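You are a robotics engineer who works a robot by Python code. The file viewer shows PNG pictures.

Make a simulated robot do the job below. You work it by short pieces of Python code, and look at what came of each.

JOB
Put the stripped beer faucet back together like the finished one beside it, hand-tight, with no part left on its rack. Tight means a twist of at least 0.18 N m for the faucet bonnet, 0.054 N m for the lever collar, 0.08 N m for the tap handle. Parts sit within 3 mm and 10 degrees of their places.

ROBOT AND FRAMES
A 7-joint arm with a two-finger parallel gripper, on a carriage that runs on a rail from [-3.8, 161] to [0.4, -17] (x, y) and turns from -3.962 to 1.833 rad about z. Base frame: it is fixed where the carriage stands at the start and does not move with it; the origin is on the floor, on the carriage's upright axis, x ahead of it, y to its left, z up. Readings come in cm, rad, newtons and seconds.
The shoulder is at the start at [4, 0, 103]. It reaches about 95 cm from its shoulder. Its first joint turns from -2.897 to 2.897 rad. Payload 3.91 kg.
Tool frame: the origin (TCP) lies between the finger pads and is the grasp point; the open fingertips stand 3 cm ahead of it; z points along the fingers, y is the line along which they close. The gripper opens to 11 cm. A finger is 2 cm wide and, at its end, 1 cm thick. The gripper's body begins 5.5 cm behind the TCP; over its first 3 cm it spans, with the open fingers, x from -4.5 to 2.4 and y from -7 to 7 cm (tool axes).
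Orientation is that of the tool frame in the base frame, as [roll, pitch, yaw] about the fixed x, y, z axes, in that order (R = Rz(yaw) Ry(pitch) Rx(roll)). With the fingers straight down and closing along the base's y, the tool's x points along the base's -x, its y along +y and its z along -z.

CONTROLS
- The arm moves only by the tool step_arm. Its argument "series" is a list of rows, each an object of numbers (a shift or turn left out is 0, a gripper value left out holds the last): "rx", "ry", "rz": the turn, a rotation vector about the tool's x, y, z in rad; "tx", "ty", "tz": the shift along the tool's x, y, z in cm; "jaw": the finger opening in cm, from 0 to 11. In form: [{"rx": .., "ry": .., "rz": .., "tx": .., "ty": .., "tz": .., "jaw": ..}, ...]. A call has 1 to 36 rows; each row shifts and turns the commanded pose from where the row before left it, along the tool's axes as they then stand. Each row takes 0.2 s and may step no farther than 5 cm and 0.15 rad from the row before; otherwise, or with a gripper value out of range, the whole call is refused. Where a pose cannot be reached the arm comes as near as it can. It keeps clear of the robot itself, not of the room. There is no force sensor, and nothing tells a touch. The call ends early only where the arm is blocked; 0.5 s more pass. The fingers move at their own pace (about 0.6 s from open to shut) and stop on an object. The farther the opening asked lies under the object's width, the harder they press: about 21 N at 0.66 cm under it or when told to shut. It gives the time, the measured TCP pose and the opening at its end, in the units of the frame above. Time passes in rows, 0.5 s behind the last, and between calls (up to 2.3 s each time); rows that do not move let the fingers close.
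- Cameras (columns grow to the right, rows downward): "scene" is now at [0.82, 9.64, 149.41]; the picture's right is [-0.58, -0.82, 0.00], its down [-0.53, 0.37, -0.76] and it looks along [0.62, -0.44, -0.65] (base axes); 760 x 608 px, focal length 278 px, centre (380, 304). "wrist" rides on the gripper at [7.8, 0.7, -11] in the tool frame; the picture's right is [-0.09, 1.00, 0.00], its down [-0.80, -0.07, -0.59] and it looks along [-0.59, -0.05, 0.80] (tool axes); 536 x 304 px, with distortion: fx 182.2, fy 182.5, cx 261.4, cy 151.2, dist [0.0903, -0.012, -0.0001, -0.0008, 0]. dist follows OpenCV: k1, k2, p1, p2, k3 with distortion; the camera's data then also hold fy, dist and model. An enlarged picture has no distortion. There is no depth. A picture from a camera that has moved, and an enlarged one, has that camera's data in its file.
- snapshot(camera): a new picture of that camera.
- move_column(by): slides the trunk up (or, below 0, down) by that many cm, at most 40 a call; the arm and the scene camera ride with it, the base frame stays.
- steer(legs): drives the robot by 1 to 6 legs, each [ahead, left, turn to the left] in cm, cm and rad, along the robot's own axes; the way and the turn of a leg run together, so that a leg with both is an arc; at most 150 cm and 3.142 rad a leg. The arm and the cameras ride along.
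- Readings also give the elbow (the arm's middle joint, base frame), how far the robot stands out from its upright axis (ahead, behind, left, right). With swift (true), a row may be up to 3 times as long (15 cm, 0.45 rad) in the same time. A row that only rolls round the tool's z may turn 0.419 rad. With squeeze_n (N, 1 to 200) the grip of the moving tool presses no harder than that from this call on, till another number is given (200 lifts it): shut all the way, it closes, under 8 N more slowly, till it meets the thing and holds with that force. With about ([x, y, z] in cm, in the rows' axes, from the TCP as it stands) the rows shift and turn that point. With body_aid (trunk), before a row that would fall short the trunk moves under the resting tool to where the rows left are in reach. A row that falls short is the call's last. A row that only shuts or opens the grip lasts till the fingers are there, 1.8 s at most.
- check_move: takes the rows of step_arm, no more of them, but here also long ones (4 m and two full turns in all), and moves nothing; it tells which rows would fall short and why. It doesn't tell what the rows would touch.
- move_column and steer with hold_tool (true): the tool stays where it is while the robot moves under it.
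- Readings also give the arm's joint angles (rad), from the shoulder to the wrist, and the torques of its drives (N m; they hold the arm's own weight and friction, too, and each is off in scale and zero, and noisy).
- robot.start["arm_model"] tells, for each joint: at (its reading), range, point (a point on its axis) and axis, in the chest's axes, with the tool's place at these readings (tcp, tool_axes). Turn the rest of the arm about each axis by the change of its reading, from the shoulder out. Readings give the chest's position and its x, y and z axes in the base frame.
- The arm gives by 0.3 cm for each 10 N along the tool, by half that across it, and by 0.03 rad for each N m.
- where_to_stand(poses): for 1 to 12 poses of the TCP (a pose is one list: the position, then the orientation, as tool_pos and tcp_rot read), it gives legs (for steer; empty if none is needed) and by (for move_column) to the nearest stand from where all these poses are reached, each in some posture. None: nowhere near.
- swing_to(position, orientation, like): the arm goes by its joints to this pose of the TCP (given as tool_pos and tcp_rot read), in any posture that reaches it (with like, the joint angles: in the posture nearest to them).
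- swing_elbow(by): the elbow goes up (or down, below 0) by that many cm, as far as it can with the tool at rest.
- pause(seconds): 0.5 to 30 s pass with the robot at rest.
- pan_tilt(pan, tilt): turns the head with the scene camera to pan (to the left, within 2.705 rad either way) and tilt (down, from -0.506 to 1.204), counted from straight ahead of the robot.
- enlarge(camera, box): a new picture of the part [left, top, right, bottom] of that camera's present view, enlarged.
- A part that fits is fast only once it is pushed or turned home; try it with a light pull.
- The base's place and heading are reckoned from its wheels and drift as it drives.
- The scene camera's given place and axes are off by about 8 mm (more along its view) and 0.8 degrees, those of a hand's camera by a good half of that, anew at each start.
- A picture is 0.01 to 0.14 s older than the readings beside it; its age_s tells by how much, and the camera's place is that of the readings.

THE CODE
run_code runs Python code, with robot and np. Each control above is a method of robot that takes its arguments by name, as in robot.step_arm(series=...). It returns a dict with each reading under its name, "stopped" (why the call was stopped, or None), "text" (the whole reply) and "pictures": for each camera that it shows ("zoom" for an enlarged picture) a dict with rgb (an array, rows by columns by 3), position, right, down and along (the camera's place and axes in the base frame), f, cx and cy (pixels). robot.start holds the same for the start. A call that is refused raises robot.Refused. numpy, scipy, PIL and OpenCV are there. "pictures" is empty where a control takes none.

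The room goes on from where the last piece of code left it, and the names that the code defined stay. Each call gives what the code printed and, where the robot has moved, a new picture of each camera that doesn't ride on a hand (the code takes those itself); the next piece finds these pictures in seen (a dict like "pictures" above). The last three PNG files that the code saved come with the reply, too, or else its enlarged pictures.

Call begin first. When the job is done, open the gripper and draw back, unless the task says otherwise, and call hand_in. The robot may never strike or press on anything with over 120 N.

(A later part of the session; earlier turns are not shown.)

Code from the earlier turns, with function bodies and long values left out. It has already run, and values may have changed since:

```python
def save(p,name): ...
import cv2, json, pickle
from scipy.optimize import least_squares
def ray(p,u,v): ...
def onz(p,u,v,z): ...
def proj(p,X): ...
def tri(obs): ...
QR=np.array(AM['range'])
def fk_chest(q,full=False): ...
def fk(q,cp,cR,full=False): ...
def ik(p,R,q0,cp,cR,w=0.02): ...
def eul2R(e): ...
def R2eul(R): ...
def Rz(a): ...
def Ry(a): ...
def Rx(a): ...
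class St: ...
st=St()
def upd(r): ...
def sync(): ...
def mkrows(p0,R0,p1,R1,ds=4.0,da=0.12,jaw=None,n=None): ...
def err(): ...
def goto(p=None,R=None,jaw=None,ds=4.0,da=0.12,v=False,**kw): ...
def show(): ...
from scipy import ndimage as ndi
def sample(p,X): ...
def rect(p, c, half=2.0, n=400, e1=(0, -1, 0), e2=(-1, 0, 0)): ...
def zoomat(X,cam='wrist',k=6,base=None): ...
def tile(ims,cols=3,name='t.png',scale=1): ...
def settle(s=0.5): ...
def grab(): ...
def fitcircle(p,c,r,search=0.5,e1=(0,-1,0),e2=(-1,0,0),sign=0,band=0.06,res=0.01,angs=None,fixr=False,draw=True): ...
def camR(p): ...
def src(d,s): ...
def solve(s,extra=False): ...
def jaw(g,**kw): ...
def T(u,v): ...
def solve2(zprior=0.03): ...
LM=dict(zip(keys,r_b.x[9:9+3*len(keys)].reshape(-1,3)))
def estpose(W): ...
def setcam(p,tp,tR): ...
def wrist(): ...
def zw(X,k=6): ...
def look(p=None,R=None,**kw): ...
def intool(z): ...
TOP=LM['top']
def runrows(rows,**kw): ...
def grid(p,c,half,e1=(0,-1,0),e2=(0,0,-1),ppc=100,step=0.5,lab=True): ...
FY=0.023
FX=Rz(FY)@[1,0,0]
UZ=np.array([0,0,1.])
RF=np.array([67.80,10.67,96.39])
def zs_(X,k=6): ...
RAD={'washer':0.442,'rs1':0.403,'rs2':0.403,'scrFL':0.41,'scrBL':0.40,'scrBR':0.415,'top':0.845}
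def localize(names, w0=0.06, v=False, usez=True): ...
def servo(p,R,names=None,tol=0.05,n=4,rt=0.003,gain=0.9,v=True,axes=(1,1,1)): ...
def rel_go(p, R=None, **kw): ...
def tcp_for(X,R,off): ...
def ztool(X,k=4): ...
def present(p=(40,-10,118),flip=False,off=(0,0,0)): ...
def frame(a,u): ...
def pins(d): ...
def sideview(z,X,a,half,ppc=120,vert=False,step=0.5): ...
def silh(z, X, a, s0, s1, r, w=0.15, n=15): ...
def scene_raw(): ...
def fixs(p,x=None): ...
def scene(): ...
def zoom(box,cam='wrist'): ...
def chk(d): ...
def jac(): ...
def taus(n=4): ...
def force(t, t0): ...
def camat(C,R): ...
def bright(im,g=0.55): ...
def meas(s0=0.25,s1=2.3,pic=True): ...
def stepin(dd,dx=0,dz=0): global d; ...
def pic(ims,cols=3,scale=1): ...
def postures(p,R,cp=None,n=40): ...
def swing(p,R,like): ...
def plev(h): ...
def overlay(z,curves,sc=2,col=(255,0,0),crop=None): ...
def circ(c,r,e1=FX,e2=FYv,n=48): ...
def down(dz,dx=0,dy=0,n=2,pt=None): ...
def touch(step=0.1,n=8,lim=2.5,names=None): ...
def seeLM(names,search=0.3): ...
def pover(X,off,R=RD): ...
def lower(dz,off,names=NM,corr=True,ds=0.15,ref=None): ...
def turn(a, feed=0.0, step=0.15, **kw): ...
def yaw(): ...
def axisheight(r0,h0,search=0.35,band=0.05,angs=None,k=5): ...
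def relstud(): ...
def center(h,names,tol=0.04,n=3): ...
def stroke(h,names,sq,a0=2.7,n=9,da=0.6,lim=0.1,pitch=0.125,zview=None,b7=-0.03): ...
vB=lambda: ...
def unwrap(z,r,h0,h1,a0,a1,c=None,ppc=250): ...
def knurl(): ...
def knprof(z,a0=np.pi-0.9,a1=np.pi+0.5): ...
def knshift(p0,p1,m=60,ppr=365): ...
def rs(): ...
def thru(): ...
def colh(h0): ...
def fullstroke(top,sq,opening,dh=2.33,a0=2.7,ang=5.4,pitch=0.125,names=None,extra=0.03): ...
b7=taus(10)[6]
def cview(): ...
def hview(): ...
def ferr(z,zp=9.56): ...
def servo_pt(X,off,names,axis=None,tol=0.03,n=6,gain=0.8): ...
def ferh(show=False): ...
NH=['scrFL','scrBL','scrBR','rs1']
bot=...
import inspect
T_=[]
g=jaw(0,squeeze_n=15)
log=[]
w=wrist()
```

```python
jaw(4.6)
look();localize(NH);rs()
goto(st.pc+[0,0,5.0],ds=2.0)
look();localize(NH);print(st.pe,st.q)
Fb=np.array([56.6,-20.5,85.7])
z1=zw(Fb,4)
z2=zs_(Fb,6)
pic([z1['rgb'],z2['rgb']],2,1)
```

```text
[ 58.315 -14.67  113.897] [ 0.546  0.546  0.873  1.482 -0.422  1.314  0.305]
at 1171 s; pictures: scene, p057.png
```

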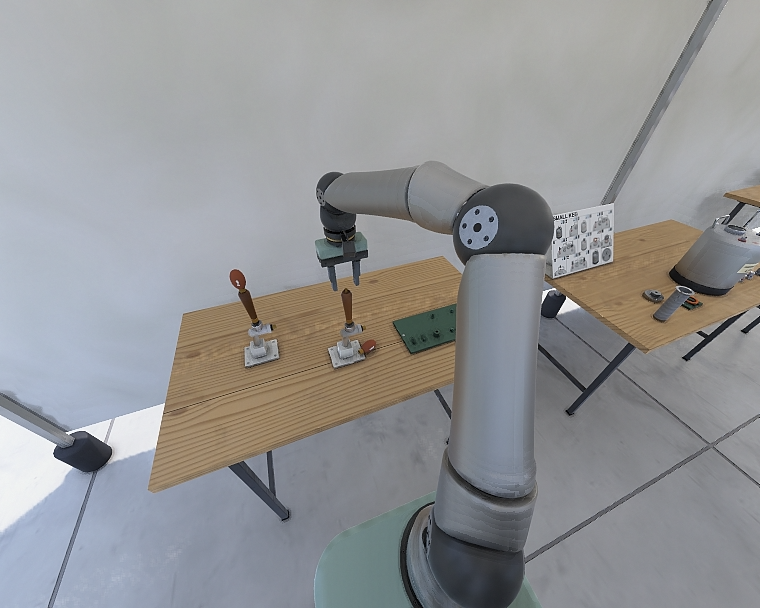

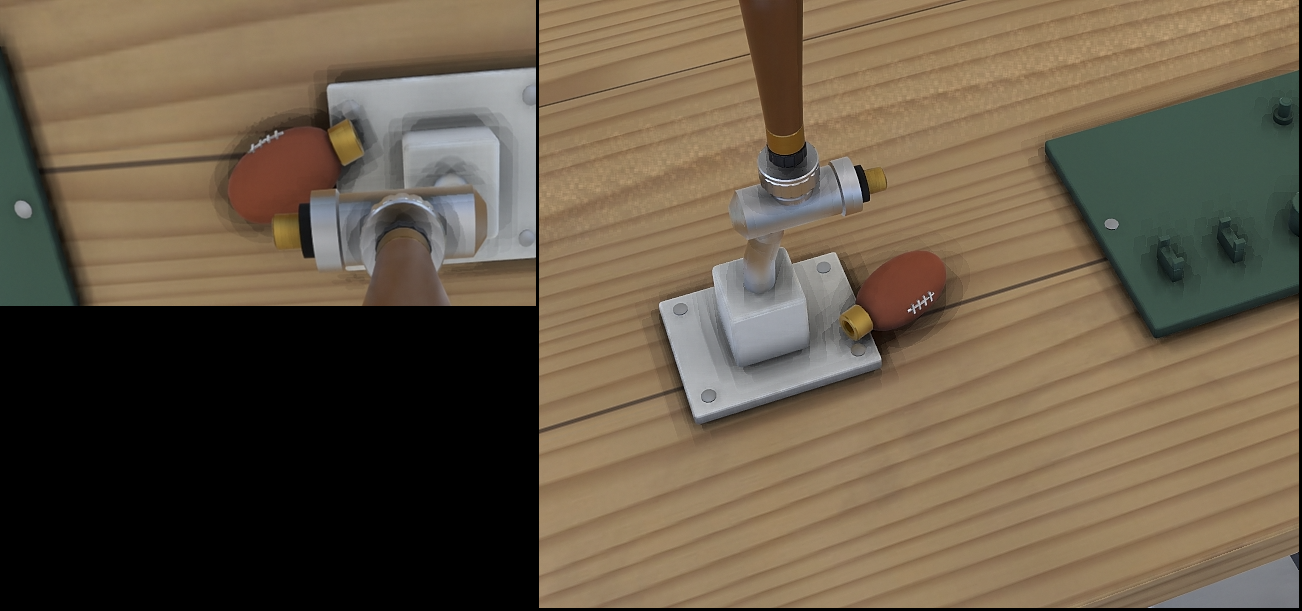

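```python
def Rgr(ah,t):
    ah=np.array(ah,float);ah[2]=0;ah/=np.linalg.norm(ah)
    x=-np.cos(t)*ah+np.sin(t)*UZ;z=-np.sin(t)*ah-np.cos(t)*UZ
    return np.stack([x,np.cross(z,x),z],1)
a0=np.array([0.33,-0.94,0]);Rg=Rgr(a0,np.radians(45))
pg=Fb-Rg@[0,0,1.9]
for m,q,el in postures(pg,Rg)[:8]:print('pick',round(m,2),q,el)
print(ik(pg,Rg,st.q,st.cp,st.cR))
for phi in (10,30,50):
    ph=np.radians(phi)
    n0=np.cos(ph)*np.cross(a0/np.linalg.norm(a0),UZ)+np.sin(ph)*UZ
    Rr=frame(UZ,-FX)@frame(a0,n0).T
    Rp=Rr@Rg;pp=TOP+[0,0,16.35]-Rp@[0,0,1.9]
    print(phi,n0,Rp[:,2],Rp[:,0])
    for m,q,el in postures(pp,Rp)[:6]:print('  place',round(m,2),q,el)
print(QR)
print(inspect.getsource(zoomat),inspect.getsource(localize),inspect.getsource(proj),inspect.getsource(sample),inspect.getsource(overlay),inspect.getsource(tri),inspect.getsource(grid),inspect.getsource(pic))
print(LM,RAD)
```

```text
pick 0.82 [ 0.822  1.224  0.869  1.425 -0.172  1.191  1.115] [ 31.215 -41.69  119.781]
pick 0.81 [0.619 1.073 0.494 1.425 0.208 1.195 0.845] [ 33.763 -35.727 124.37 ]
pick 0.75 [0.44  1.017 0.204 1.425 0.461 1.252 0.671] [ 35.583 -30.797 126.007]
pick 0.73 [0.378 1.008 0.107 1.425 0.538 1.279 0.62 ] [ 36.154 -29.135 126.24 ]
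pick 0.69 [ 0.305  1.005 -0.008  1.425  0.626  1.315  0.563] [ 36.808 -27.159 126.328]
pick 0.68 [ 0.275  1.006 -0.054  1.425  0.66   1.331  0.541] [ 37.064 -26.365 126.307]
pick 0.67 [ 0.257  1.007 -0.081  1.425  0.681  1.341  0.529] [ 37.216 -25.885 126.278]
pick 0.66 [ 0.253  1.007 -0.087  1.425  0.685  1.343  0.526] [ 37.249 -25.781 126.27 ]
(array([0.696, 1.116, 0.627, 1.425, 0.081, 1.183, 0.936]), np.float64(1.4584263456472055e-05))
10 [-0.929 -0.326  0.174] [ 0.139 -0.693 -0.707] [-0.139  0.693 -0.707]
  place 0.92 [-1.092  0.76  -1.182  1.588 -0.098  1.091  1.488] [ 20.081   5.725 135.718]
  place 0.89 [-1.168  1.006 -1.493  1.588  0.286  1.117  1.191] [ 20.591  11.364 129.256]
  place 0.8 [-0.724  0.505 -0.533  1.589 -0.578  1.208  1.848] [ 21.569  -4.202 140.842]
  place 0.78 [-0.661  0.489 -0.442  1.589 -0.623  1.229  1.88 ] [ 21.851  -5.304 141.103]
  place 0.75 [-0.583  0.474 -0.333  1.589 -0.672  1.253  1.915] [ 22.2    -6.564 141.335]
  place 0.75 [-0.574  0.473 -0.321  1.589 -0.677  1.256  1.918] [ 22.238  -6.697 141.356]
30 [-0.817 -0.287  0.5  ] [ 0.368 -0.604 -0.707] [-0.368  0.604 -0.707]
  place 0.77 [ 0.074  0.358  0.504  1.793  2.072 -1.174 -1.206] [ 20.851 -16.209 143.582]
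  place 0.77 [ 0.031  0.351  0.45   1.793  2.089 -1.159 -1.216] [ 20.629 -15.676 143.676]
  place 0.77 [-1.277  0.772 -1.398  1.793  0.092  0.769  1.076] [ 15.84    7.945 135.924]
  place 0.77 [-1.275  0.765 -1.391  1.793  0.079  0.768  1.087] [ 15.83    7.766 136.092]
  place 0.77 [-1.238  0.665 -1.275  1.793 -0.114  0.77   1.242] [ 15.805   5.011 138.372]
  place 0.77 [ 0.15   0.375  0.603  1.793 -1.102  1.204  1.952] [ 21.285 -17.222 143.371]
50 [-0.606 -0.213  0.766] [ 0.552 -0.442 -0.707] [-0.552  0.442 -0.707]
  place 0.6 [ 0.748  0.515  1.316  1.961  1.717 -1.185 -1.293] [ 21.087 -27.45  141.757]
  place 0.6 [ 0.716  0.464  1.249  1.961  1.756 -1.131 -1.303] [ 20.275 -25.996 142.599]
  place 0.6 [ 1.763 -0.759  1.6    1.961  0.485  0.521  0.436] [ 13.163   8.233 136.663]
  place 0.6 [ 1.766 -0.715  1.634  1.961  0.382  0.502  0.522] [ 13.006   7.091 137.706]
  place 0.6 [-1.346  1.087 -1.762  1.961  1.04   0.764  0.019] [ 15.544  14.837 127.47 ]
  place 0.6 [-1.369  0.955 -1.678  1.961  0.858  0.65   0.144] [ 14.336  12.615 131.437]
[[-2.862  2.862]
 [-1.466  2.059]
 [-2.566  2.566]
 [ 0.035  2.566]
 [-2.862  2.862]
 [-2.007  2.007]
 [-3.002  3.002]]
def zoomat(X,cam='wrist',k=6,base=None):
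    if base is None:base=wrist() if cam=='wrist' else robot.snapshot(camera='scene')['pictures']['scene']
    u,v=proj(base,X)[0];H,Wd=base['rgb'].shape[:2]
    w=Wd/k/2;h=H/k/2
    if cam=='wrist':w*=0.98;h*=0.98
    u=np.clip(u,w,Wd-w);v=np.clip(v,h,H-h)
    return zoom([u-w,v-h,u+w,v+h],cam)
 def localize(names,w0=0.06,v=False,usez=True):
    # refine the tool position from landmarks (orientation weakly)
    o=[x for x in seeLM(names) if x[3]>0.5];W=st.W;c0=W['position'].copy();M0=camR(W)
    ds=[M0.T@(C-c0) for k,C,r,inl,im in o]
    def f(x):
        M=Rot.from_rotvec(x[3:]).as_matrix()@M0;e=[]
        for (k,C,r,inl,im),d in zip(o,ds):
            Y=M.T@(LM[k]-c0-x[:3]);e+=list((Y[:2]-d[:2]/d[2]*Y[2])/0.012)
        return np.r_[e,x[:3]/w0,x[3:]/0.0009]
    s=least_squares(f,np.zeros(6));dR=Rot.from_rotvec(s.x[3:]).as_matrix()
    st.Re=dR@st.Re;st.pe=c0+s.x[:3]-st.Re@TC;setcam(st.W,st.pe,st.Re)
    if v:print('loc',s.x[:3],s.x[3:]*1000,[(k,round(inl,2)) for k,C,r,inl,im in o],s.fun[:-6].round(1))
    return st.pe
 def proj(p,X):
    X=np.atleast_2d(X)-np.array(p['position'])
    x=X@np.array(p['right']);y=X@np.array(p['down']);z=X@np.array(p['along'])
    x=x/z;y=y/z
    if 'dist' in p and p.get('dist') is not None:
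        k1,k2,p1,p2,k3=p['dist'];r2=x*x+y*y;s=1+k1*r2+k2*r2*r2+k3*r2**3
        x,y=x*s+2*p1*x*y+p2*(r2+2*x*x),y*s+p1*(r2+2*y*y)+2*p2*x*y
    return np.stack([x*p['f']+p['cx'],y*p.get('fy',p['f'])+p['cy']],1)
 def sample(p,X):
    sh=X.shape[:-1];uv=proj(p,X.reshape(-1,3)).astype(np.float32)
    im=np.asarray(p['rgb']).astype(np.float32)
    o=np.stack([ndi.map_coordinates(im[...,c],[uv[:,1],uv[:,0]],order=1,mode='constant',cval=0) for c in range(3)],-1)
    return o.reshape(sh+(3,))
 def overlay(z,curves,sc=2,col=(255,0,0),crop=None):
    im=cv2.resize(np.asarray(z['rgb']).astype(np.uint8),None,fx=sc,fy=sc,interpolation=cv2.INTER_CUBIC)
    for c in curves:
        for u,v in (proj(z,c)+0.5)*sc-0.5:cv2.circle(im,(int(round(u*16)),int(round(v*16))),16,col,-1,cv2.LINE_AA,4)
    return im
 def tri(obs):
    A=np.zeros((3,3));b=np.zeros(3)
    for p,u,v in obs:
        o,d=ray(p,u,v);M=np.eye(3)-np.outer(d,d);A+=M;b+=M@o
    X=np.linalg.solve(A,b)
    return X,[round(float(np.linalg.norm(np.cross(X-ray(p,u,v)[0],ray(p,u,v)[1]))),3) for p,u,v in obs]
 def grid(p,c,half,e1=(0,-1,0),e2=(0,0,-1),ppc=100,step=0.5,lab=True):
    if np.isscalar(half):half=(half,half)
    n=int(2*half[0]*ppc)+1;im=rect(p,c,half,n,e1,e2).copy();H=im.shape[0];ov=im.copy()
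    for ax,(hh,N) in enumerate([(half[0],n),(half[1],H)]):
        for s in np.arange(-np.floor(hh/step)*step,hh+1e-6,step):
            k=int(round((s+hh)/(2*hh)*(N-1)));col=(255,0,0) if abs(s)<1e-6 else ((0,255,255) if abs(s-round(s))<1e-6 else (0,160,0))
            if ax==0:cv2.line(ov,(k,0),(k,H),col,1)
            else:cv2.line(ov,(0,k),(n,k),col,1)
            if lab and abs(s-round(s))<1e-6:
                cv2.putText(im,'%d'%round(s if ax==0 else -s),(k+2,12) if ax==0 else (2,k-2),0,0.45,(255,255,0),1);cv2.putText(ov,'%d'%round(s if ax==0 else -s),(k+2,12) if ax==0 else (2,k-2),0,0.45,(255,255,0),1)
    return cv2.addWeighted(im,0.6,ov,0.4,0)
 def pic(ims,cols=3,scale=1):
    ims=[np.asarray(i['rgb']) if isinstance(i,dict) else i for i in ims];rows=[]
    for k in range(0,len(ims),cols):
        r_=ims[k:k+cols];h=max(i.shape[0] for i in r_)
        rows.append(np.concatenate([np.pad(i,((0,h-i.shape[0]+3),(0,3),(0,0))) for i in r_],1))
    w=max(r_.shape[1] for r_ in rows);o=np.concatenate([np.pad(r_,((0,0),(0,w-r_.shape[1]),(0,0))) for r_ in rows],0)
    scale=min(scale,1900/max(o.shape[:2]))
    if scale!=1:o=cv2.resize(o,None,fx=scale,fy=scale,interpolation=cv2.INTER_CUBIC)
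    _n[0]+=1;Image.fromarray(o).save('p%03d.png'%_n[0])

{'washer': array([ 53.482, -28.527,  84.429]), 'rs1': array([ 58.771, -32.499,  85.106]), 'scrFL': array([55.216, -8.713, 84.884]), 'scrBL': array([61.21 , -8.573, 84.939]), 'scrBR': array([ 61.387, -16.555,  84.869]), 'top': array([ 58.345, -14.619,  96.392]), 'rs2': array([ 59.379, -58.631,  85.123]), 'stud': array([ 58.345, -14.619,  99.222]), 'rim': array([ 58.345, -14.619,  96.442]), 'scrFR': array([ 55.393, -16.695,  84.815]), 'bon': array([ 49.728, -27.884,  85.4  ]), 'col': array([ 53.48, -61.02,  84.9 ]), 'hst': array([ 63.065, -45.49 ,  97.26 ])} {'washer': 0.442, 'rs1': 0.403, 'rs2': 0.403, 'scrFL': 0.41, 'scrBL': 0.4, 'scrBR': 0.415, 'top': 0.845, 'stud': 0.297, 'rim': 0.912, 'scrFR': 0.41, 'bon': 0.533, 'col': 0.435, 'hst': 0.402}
at 1171 s; pictures: none, as the robot has not moved
```

```python
goto(st.pc+[0,0,1.0])
goto([59,-29,115],ds=3)
goto([59.5,-29,104],Rg,ds=3,da=0.12)
look(pg-8*Rg[:,2],Rg,ds=2)
localize(NH,v=True);print(st.pe,st.pc,st.q)
FA=zw(Fb,3);scene();FS=zs_(Fb,6)
pic([st.W,FA,FS],2,1.3)
```

```text
loc [ 0.026 -0.081  0.085] [ 0.52  -0.116 -0.461] [('scrBL', np.float64(0.93)), ('scrBR', np.float64(0.86))] [ 0.9 -1.  -0.9  1.3]
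[ 59.319 -26.992  92.658] [ 58.919 -27.105  92.7  ] [0.696 1.091 0.606 1.236 0.079 1.412 0.909]
at 1179 s; pictures: scene, p058.png
```

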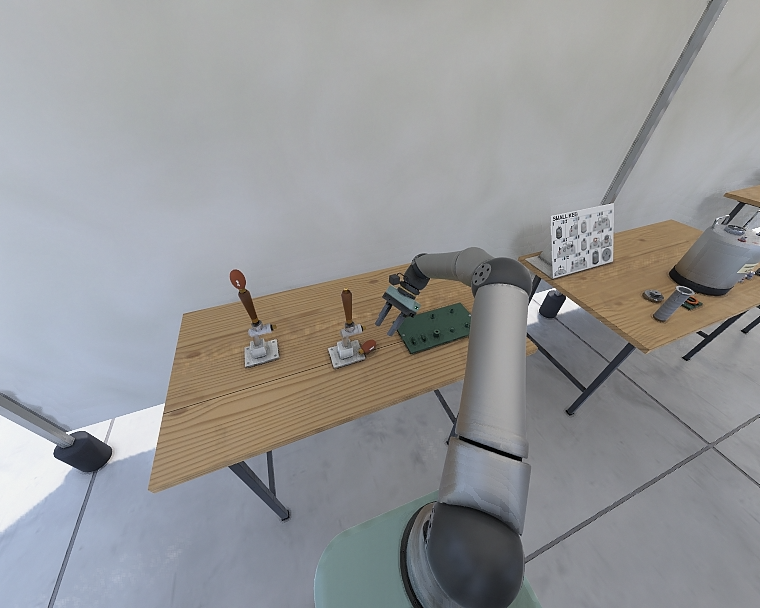

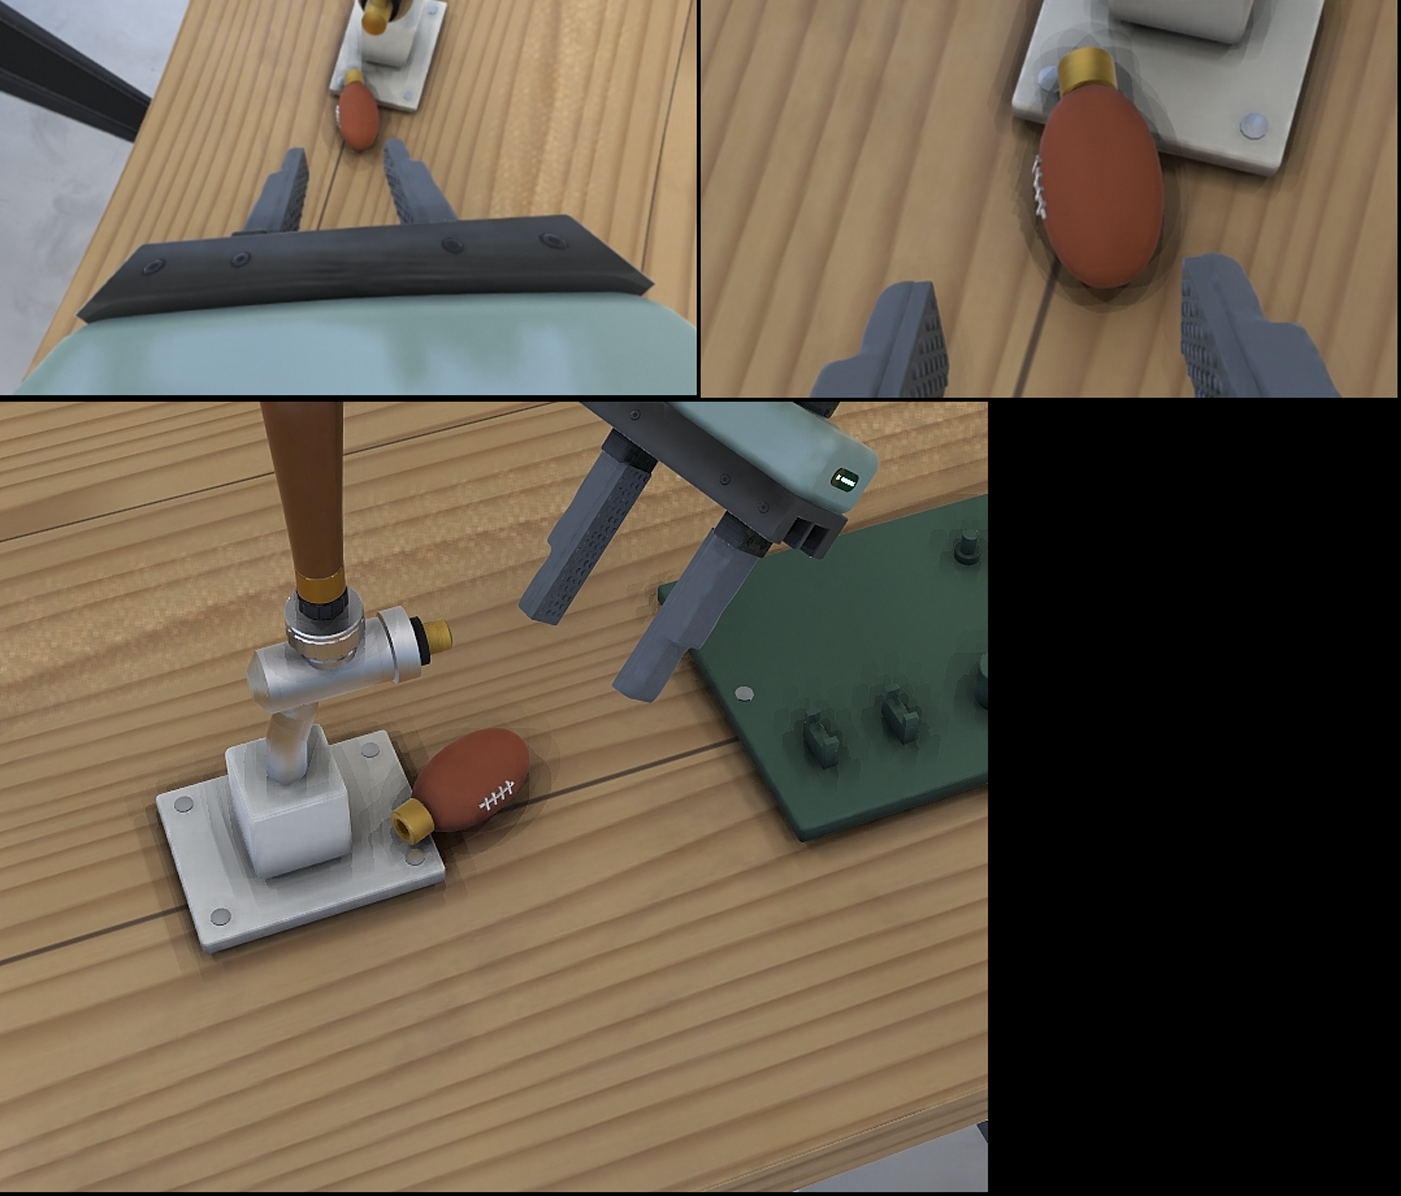

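```python
def basis(a):
    a=a/np.linalg.norm(a);t=np.eye(3)[np.argmin(np.abs(a))];u=np.cross(a,t);u/=np.linalg.norm(u);return u,np.cross(a,u)
def fin_pts(z,c,a,dm,ref):
    # outline points (3d) of ball, ferrule sides, ferrule end rim
    ra,rb,rf,L=dm;o=np.array(z['position']);a=a/np.linalg.norm(a)
    u=ref-a*(a@ref);u/=np.linalg.norm(u);v=np.cross(a,u);A=np.stack([a*ra,u*rb,v*rb],1)
    oo=np.linalg.solve(A,o-c);D=np.linalg.norm(oo);d=oo/D;e1=np.array([1.,0,0])-d*d[0];e1/=np.linalg.norm(e1);e2=np.cross(d,e1)
    th=np.linspace(0,2*np.pi,90,endpoint=False);r=np.sqrt(1-1/D**2)
    U=d/D+r*(np.cos(th)[:,None]*e1+np.sin(th)[:,None]*e2);P=c+U@A.T;N=U@np.linalg.inv(A);N/=np.linalg.norm(N,axis=1)[:,None]
    ok=np.abs(th-np.pi)>0.6
    Ps=[P[ok]];Ns=[N[ok]];K=[np.zeros(ok.sum())]
    l=o-c;lp=l-a*(a@l);Dp=np.linalg.norm(lp);lp/=Dp;b=np.cross(a,lp)
    for sg in (-1,1):
        n=lp*rf/Dp+sg*b*np.sqrt(1-(rf/Dp)**2);s=np.linspace(-L+0.12,-L+0.8,8)
        Ps.append(c+s[:,None]*a+rf*n);Ns.append(np.tile(n,(8,1)));K.append(np.ones(8))
    return np.vstack(Ps),np.vstack(Ns),np.concatenate(K)
def fin_rim(z,c,a,dm,facing):
    ra,rb,rf,L=dm;o=np.array(z['position']);a=a/np.linalg.norm(a);E=c-L*a;l=o-E;lp=l-a*(a@l);lp/=np.linalg.norm(lp);b=np.cross(a,lp)
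    th=np.linspace(-1.0,1.0,15);n=(-1 if facing else 1)*lp*np.cos(th)[:,None]+b*np.sin(th)[:,None]
    P=E+rf*n;tg=np.cross(a,n);N=np.cross(tg,P-o);N/=np.linalg.norm(N,axis=1)[:,None];N*=np.sign(N@(-a))[:,None]
    return P,N,np.full(len(P),2)
def fin_all(z,c,a,dm,ref,facing):
    A=fin_pts(z,c,a,dm,ref);B=fin_rim(z,c,a,dm,facing);return [np.concatenate([x,y]) for x,y in zip(A,B)]
def fitfin(views,c,a,dm,free=False,ws=(0.5,0.25,0.12,0.08),masks=None,prior=None,v=True):
    c=np.array(c,float);a=np.array(a,float);a/=np.linalg.norm(a);dm=np.array(dm,float);ref=basis(a)[0]
    for w in ws:
        obs=[]
        for iv,z in enumerate(views):
            fc=(z['position']-(c-dm[3]*a))@a<0
            P,N,K=fin_all(z,c,a,dm,ref,fc);t=np.arange(-w,w,0.005)
            im=sample(z,P[:,None]+t[None,:,None]*N[:,None]);lg=np.log(im+8)
            red=lg[...,0]-lg[...,1];yel=lg[...,1]-lg[...,2]
            gr=-ndi.gaussian_filter1d(red,5,axis=1,order=1);gy=-ndi.gaussian_filter1d(yel,5,axis=1,order=1)
            g=np.where(K[:,None]==0,gr,gy);j=g.argmax(1);ok=(j>1)&(j<len(t)-2)&(g.max(1)>0.002)
            Q=P+t[j][:,None]*N
            if masks is not None and masks[iv] is not None:ok&=masks[iv](Q,K)
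            obs.append((z,fc,Q,N,ok))
        u,vv=basis(a)
        def un(x):return c+x[:3],(a+x[3]*u+x[4]*vv)/np.linalg.norm(a+x[3]*u+x[4]*vv),dm+(x[5:] if free else 0)
        def f(x):
            c_,a_,d_=un(x);e=[]
            for z,fc,Q,N,ok in obs:
                P=fin_all(z,c_,a_,d_,ref,fc)[0];e.append(((P-Q)*N).sum(1)[ok])
            e=np.concatenate(e+[x*0.01]+([prior(c_,a_)] if prior else []));return e
        s=least_squares(f,np.zeros(9 if free else 5),loss='cauchy',f_scale=max(0.02,w/8));c,a,dm=un(s.x)
    if v:print('c',c,'a',a,'dm',dm,'n',[int(o[4].sum()) for o in obs],'med',np.median(np.abs(s.fun)).round(3))
    ims=[]
    for z,fc,Q,N,ok in obs:
        P=fin_all(z,c,a,dm,ref,fc)[0];im=overlay(z,[P],2,(0,255,255));uv=proj(z,c-0.6*a)[0]*2;h=int(z['f']*2*4.2/np.linalg.norm(c-z['position']))
        im=np.pad(im,((h,h),(h,h),(0,0)))[int(uv[1]):int(uv[1])+2*h,int(uv[0]):int(uv[0])+2*h];ims.append(cv2.resize(im,(600,600),interpolation=cv2.INTER_AREA))
    return c,a,dm,ims
FA6=zw(Fb+[0,0.7,0],4)
c,a,dm,ims=fitfin([FA6,FS,z1],[56.7,-20.0,85.75],a0,[2.8,1.7,0.775,3.7],free=True,ws=(0.7,0.5,0.25,0.12,0.08))
pic(ims,3,1)
```

```text
c [ 57.84  -19.872  85.666] a [ 0.402 -0.916  0.004] dm [2.834 1.668 0.734 3.653] n [104, 104, 98] med 0.013
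at 1179 s; pictures: p059.png
```

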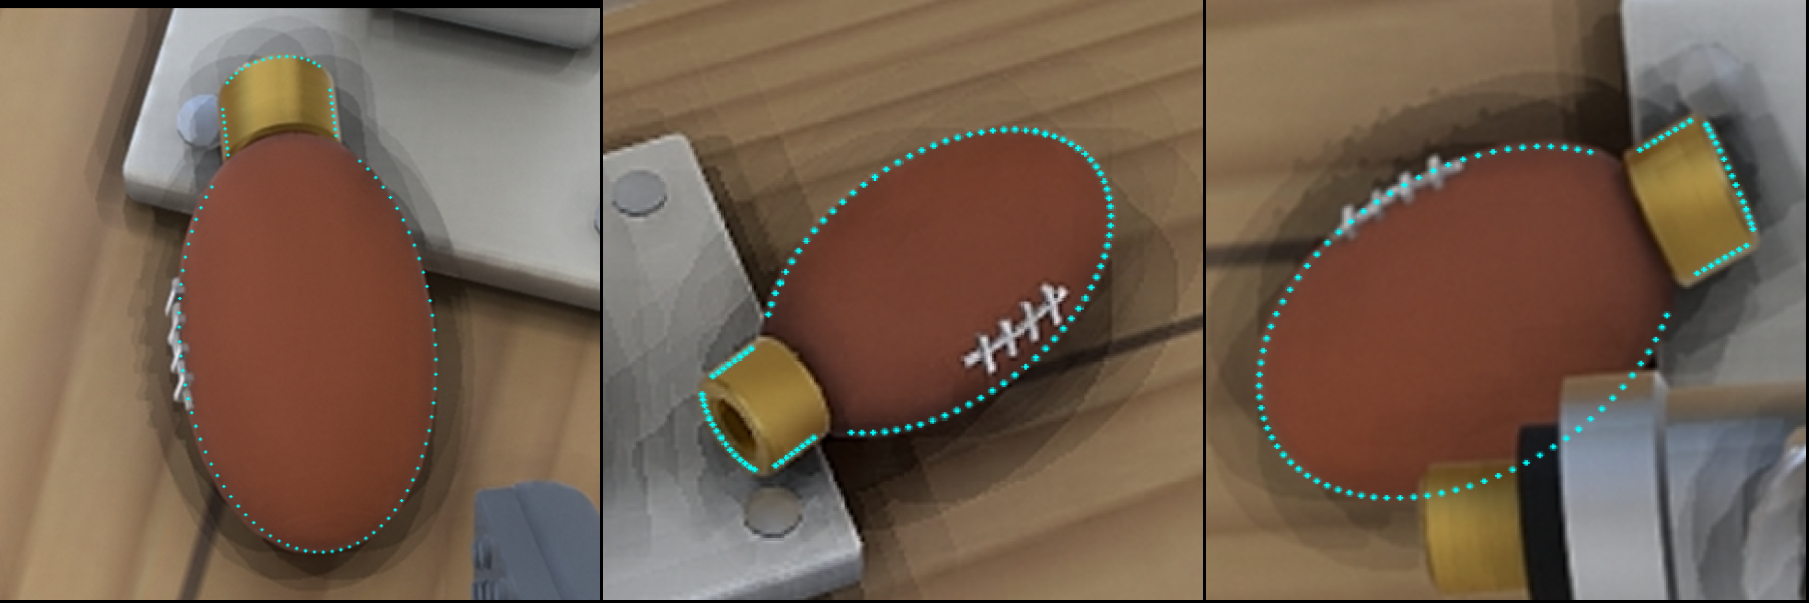

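```python
FD=dm.copy();Fc=c.copy();Fa=a.copy()
def laces(z,c,a,dm=FD,v=True):
    u,vv=basis(a);th=np.radians(np.arange(0,360,0.5));s=np.linspace(-1.1,1.1,45)
    n=np.cos(th)[:,None]*u+np.sin(th)[:,None]*vv;r=dm[1]*np.sqrt(1-(s/dm[0])**2)+0.05
    P=c+s[None,:,None]*a+r[None,:,None]*n[:,None];im=sample(z,P)
    l=z['position']-c;l=l/np.linalg.norm(l);vis=(n@l)>0.3
    wv=np.clip((im[...,2]/(im[...,0]+5))-0.6,0,1).mean(1)*vis
    j=ndi.gaussian_filter1d(wv,3,mode='wrap').argmax();d=(th-th[j]+np.pi)%(2*np.pi)-np.pi;m=np.abs(d)<0.35
    t=th[j]+(d*wv)[m].sum()/wv[m].sum();nn=np.cos(t)*u+np.sin(t)*vv
    if v:print('laces peak',n[j],'mean',nn,'facing',round(nn@l,2),round(wv[j],2))
    return nn
Fn=laces(FS,Fc,Fa)
Rg=Rgr(Fa,np.radians(45));offF=np.array([-0.1,0,2.1]);pg=Fc-Rg@offF;print(pg)
rs();jaw(4.3)
rel_go(pg-4*Rg[:,2],Rg,ds=2)
servo(pg-2.2*Rg[:,2],Rg,['scrBL','scrBR'],tol=0.06,n=3,rt=0.005)
FA=zw(Fc,3);scene();FS2=zs_(Fc,6)
c,a,dm,ims=fitfin([FA,FS2],Fc,Fa,FD,ws=(0.25,0.12,0.08))
pic([st.W,FA,FS2],2,1.3)
```

```text
laces peak [-0.889 -0.389  0.242] mean [-0.895 -0.391  0.214] facing 0.65 0.29
[ 58.408 -21.167  87.221]
servo 2 at [ 59.019 -22.617  88.768] err [-0.014 -0.026 -0.009] [-3.827 -3.412  3.145]
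c [ 57.822 -19.88   85.691] a [ 0.404 -0.915  0.003] dm [2.834 1.668 0.734 3.653] n [104, 95] med 0.011
at 1183 s; pictures: scene, p060.png
```

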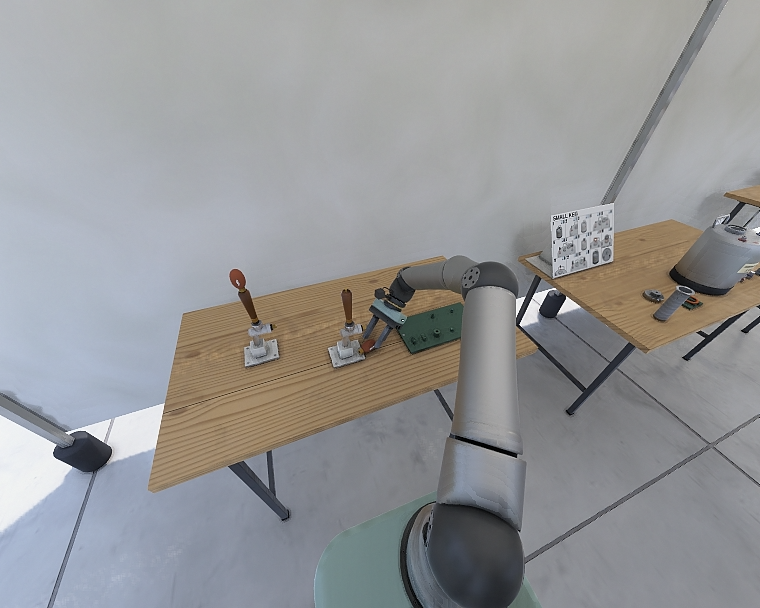

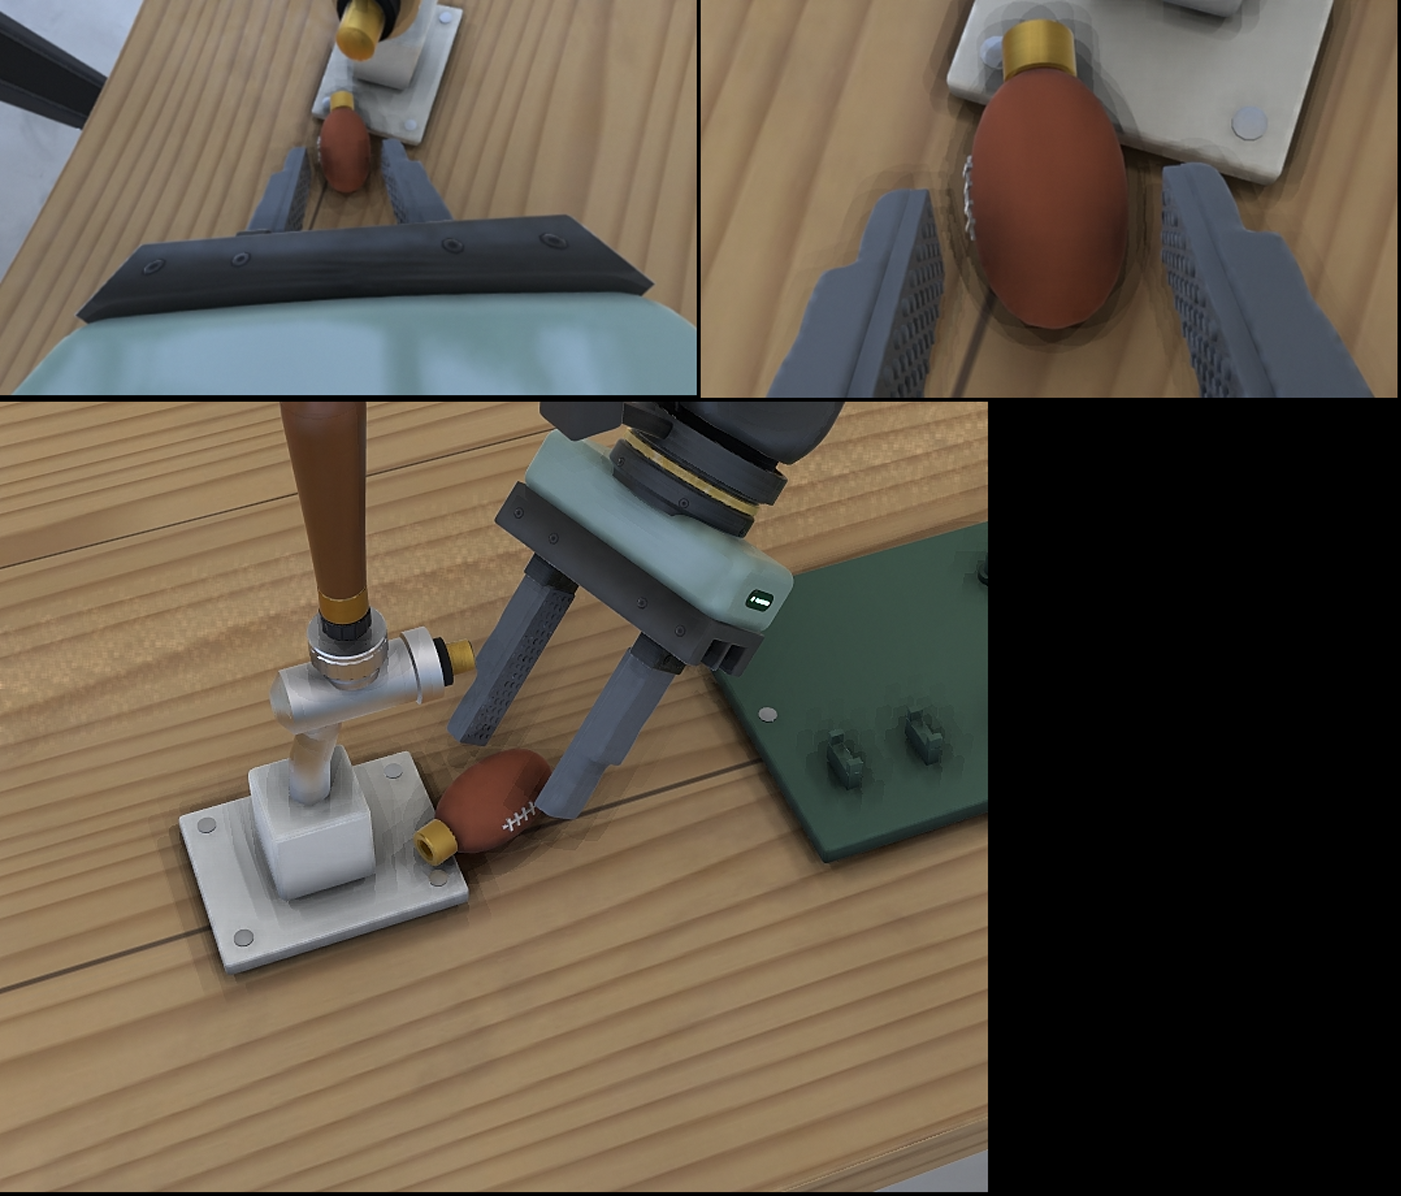

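```python
Fc=(Fc+c)/2;pg=Fc-Rg@offF
t0=taus(3)
rel_go(pg-0.5*Rg[:,2],ds=0.6)
servo(pg,Rg,['scrBL','scrBR'],tol=0.06,n=2,rt=0.006)
print('force',force(taus(3),t0))
FA=zw(Fc,3);scene();FS2=zs_(Fc,6)
pic([FA,FS2],2,1.3)
```

```text
servo 2 at [ 58.379 -21.252  87.227] err [-0.02  -0.081 -0.006] [-3.701 -3.195  2.904]
force [-0.007  0.218 -0.316]
at 1189 s; pictures: scene, p061.png
```

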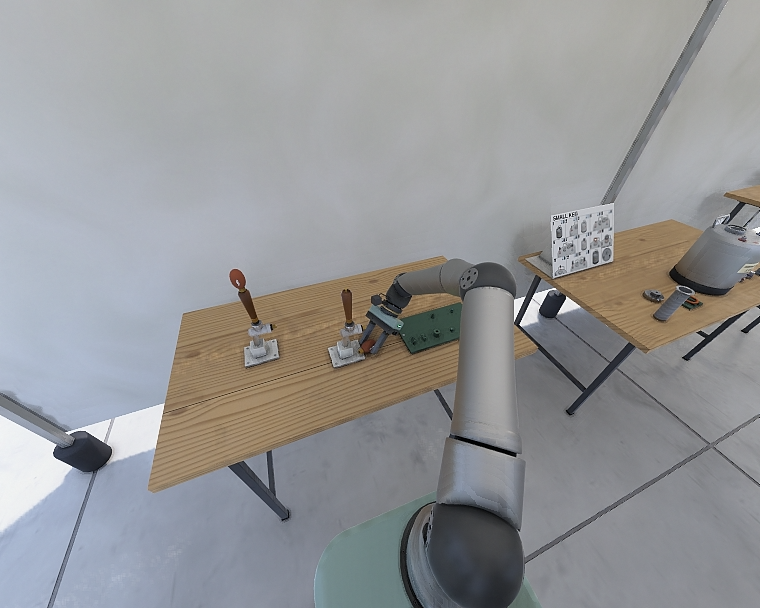

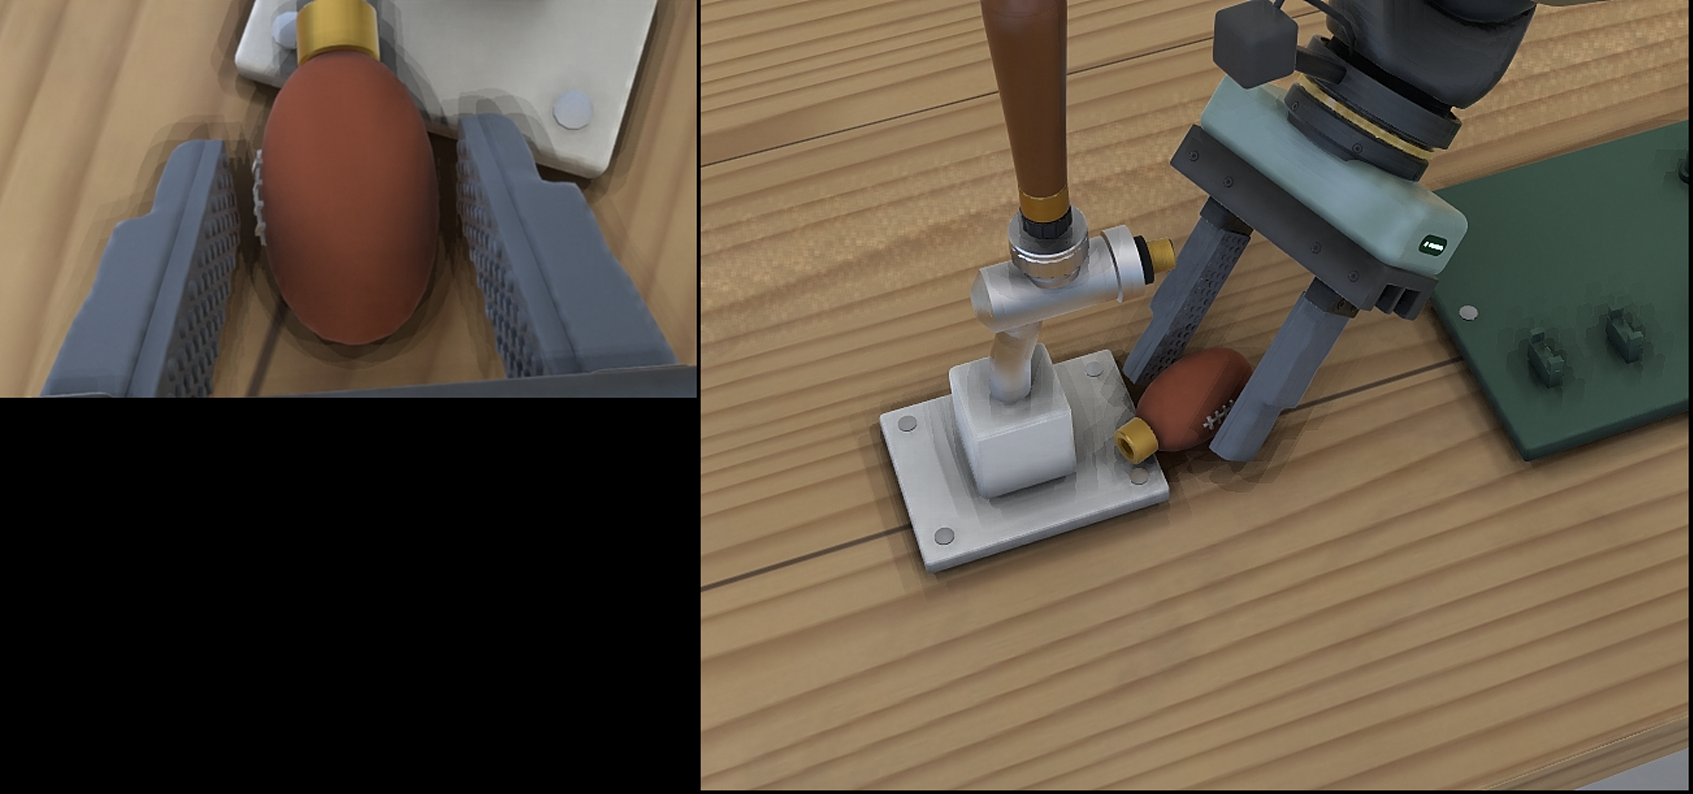

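```python
print(jaw(0,squeeze_n=6));print(jaw(0,squeeze_n=18));settle();print(st.gap)
goto(st.pc+[0.2,-0.5,1.0],ds=0.4)
look();localize(['scrBL','scrBR']);print(st.gap)
FA=ztool(offF+[0.4,0,0.4],3);scene();FS2=zs_(Fc,6)
c,a,dm,ims=fitfin([FA,FS2],st.pe+st.Re@offF,Fa,FD,ws=(0.25,0.12,0.08))
print('in tool',st.Re.T@(c-st.pe),st.Re.T@a)
pic([FA,FS2]+ims,2,1.2)
```

```text
3.15
3.06
3.06
3.06
c [ 57.929 -20.267  86.663] a [ 0.401 -0.916  0.009] dm [2.834 1.668 0.734 3.653] n [104, 76] med 0.016
in tool [-0.047 -0.006  2.128] [-0.701 -0.004 -0.713]
at 1193 s; pictures: scene, p062.png
```

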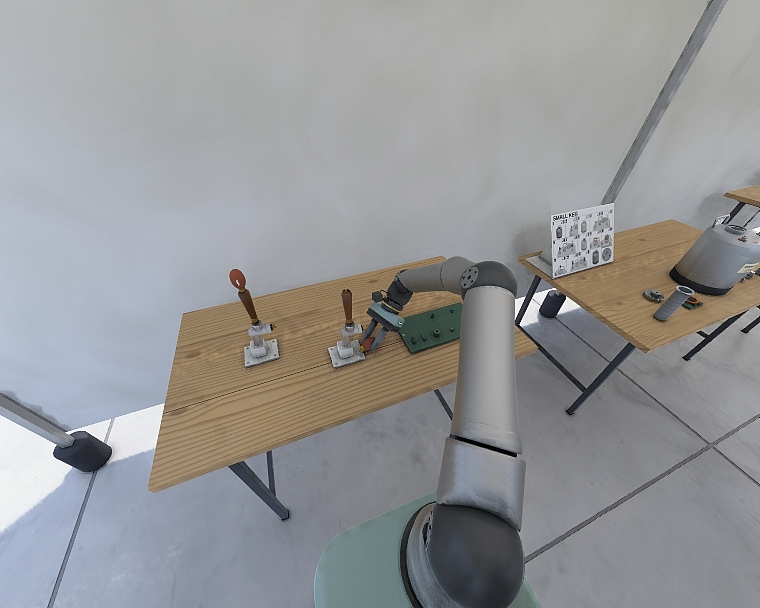

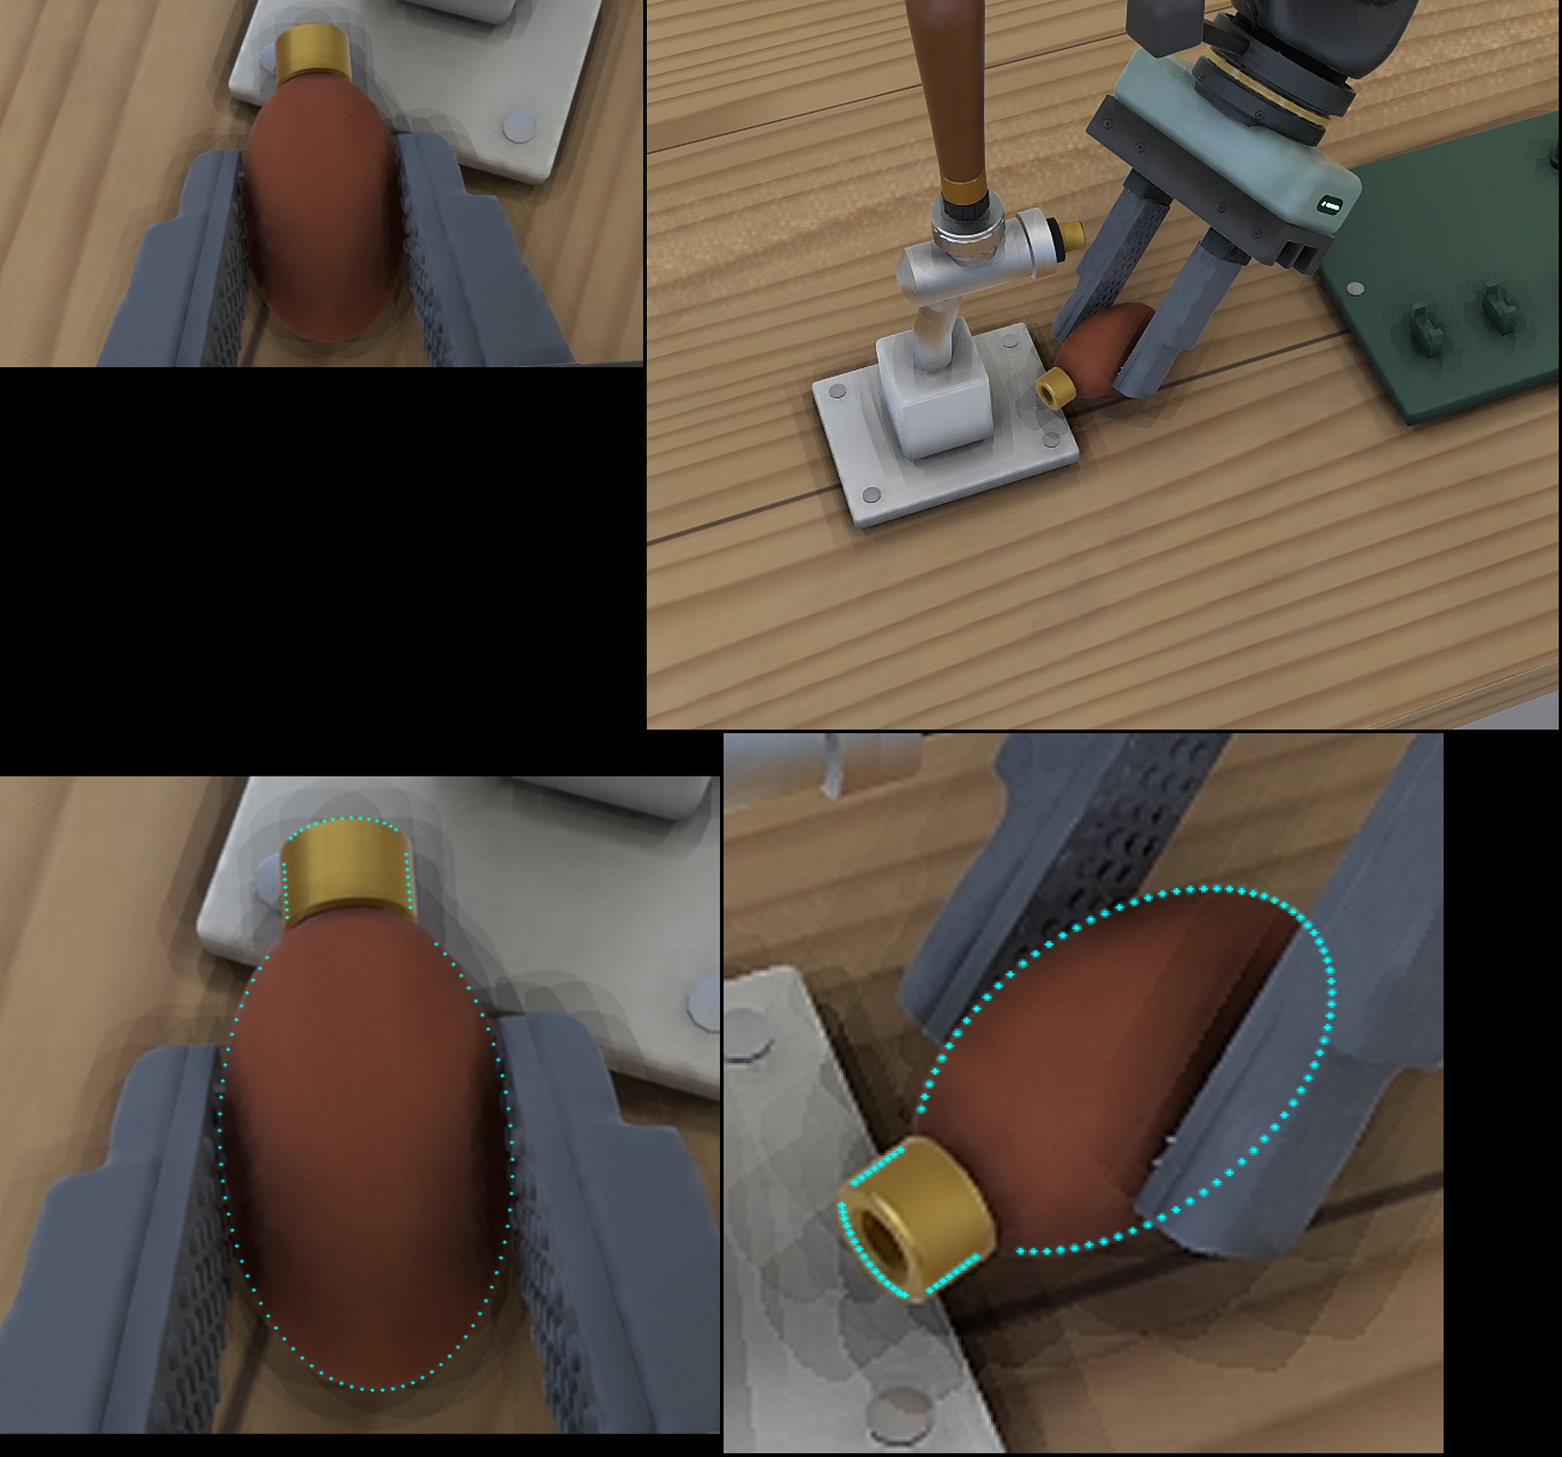

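```python
cT=st.Re.T@(c-st.pe);aT=st.Re.T@a;nT=Rg.T@Fn
rs();goto(st.pc-6*Rg[:,2],ds=1.2)
goto([56,-29,104],ds=2.5)
goto([51,-24,117],ds=3)
Rp=frame(UZ,-FX)@frame(aT,nT).T;print(Rp)
goto([50,-14,119],Rp,ds=3,da=0.1)
look();print(st.q,st.gap,st.pe)
scene();ZR=zs_(RF+[0,0,15],6)
cr,ar,dr,ims=fitfin([ZR],RF+[0,0,16.35],UZ,FD,ws=(0.5,0.25,0.12),prior=lambda c,a:np.r_[a[:2]*30,(c[0]-RF[0])*3])
nr=laces(ZR,cr,ar);print('ref lace angle',np.degrees(np.arctan2(-nr[1],-nr[0])),np.degrees(FY))
pic([st.W,ZR]+ims,2,1.2)
```

```text
[[-0.171  0.972  0.163]
 [ 0.692  0.237 -0.682]
 [-0.701 -0.004 -0.713]]
[ 0.239  0.222  0.716  1.857 -0.925  1.415  2.059] 3.06 [ 49.598 -14.301 118.722]
c [ 67.798  10.594 112.955] a [0. 0. 1.] dm [2.834 1.668 0.734 3.653] n [104] med 0.016
laces peak [-1.    -0.017  0.   ] mean [-1.    -0.014  0.   ] facing 0.83 0.37
ref lace angle 0.7902546329343842 1.3178029288008934
at 1201 s; pictures: scene, p063.png
```

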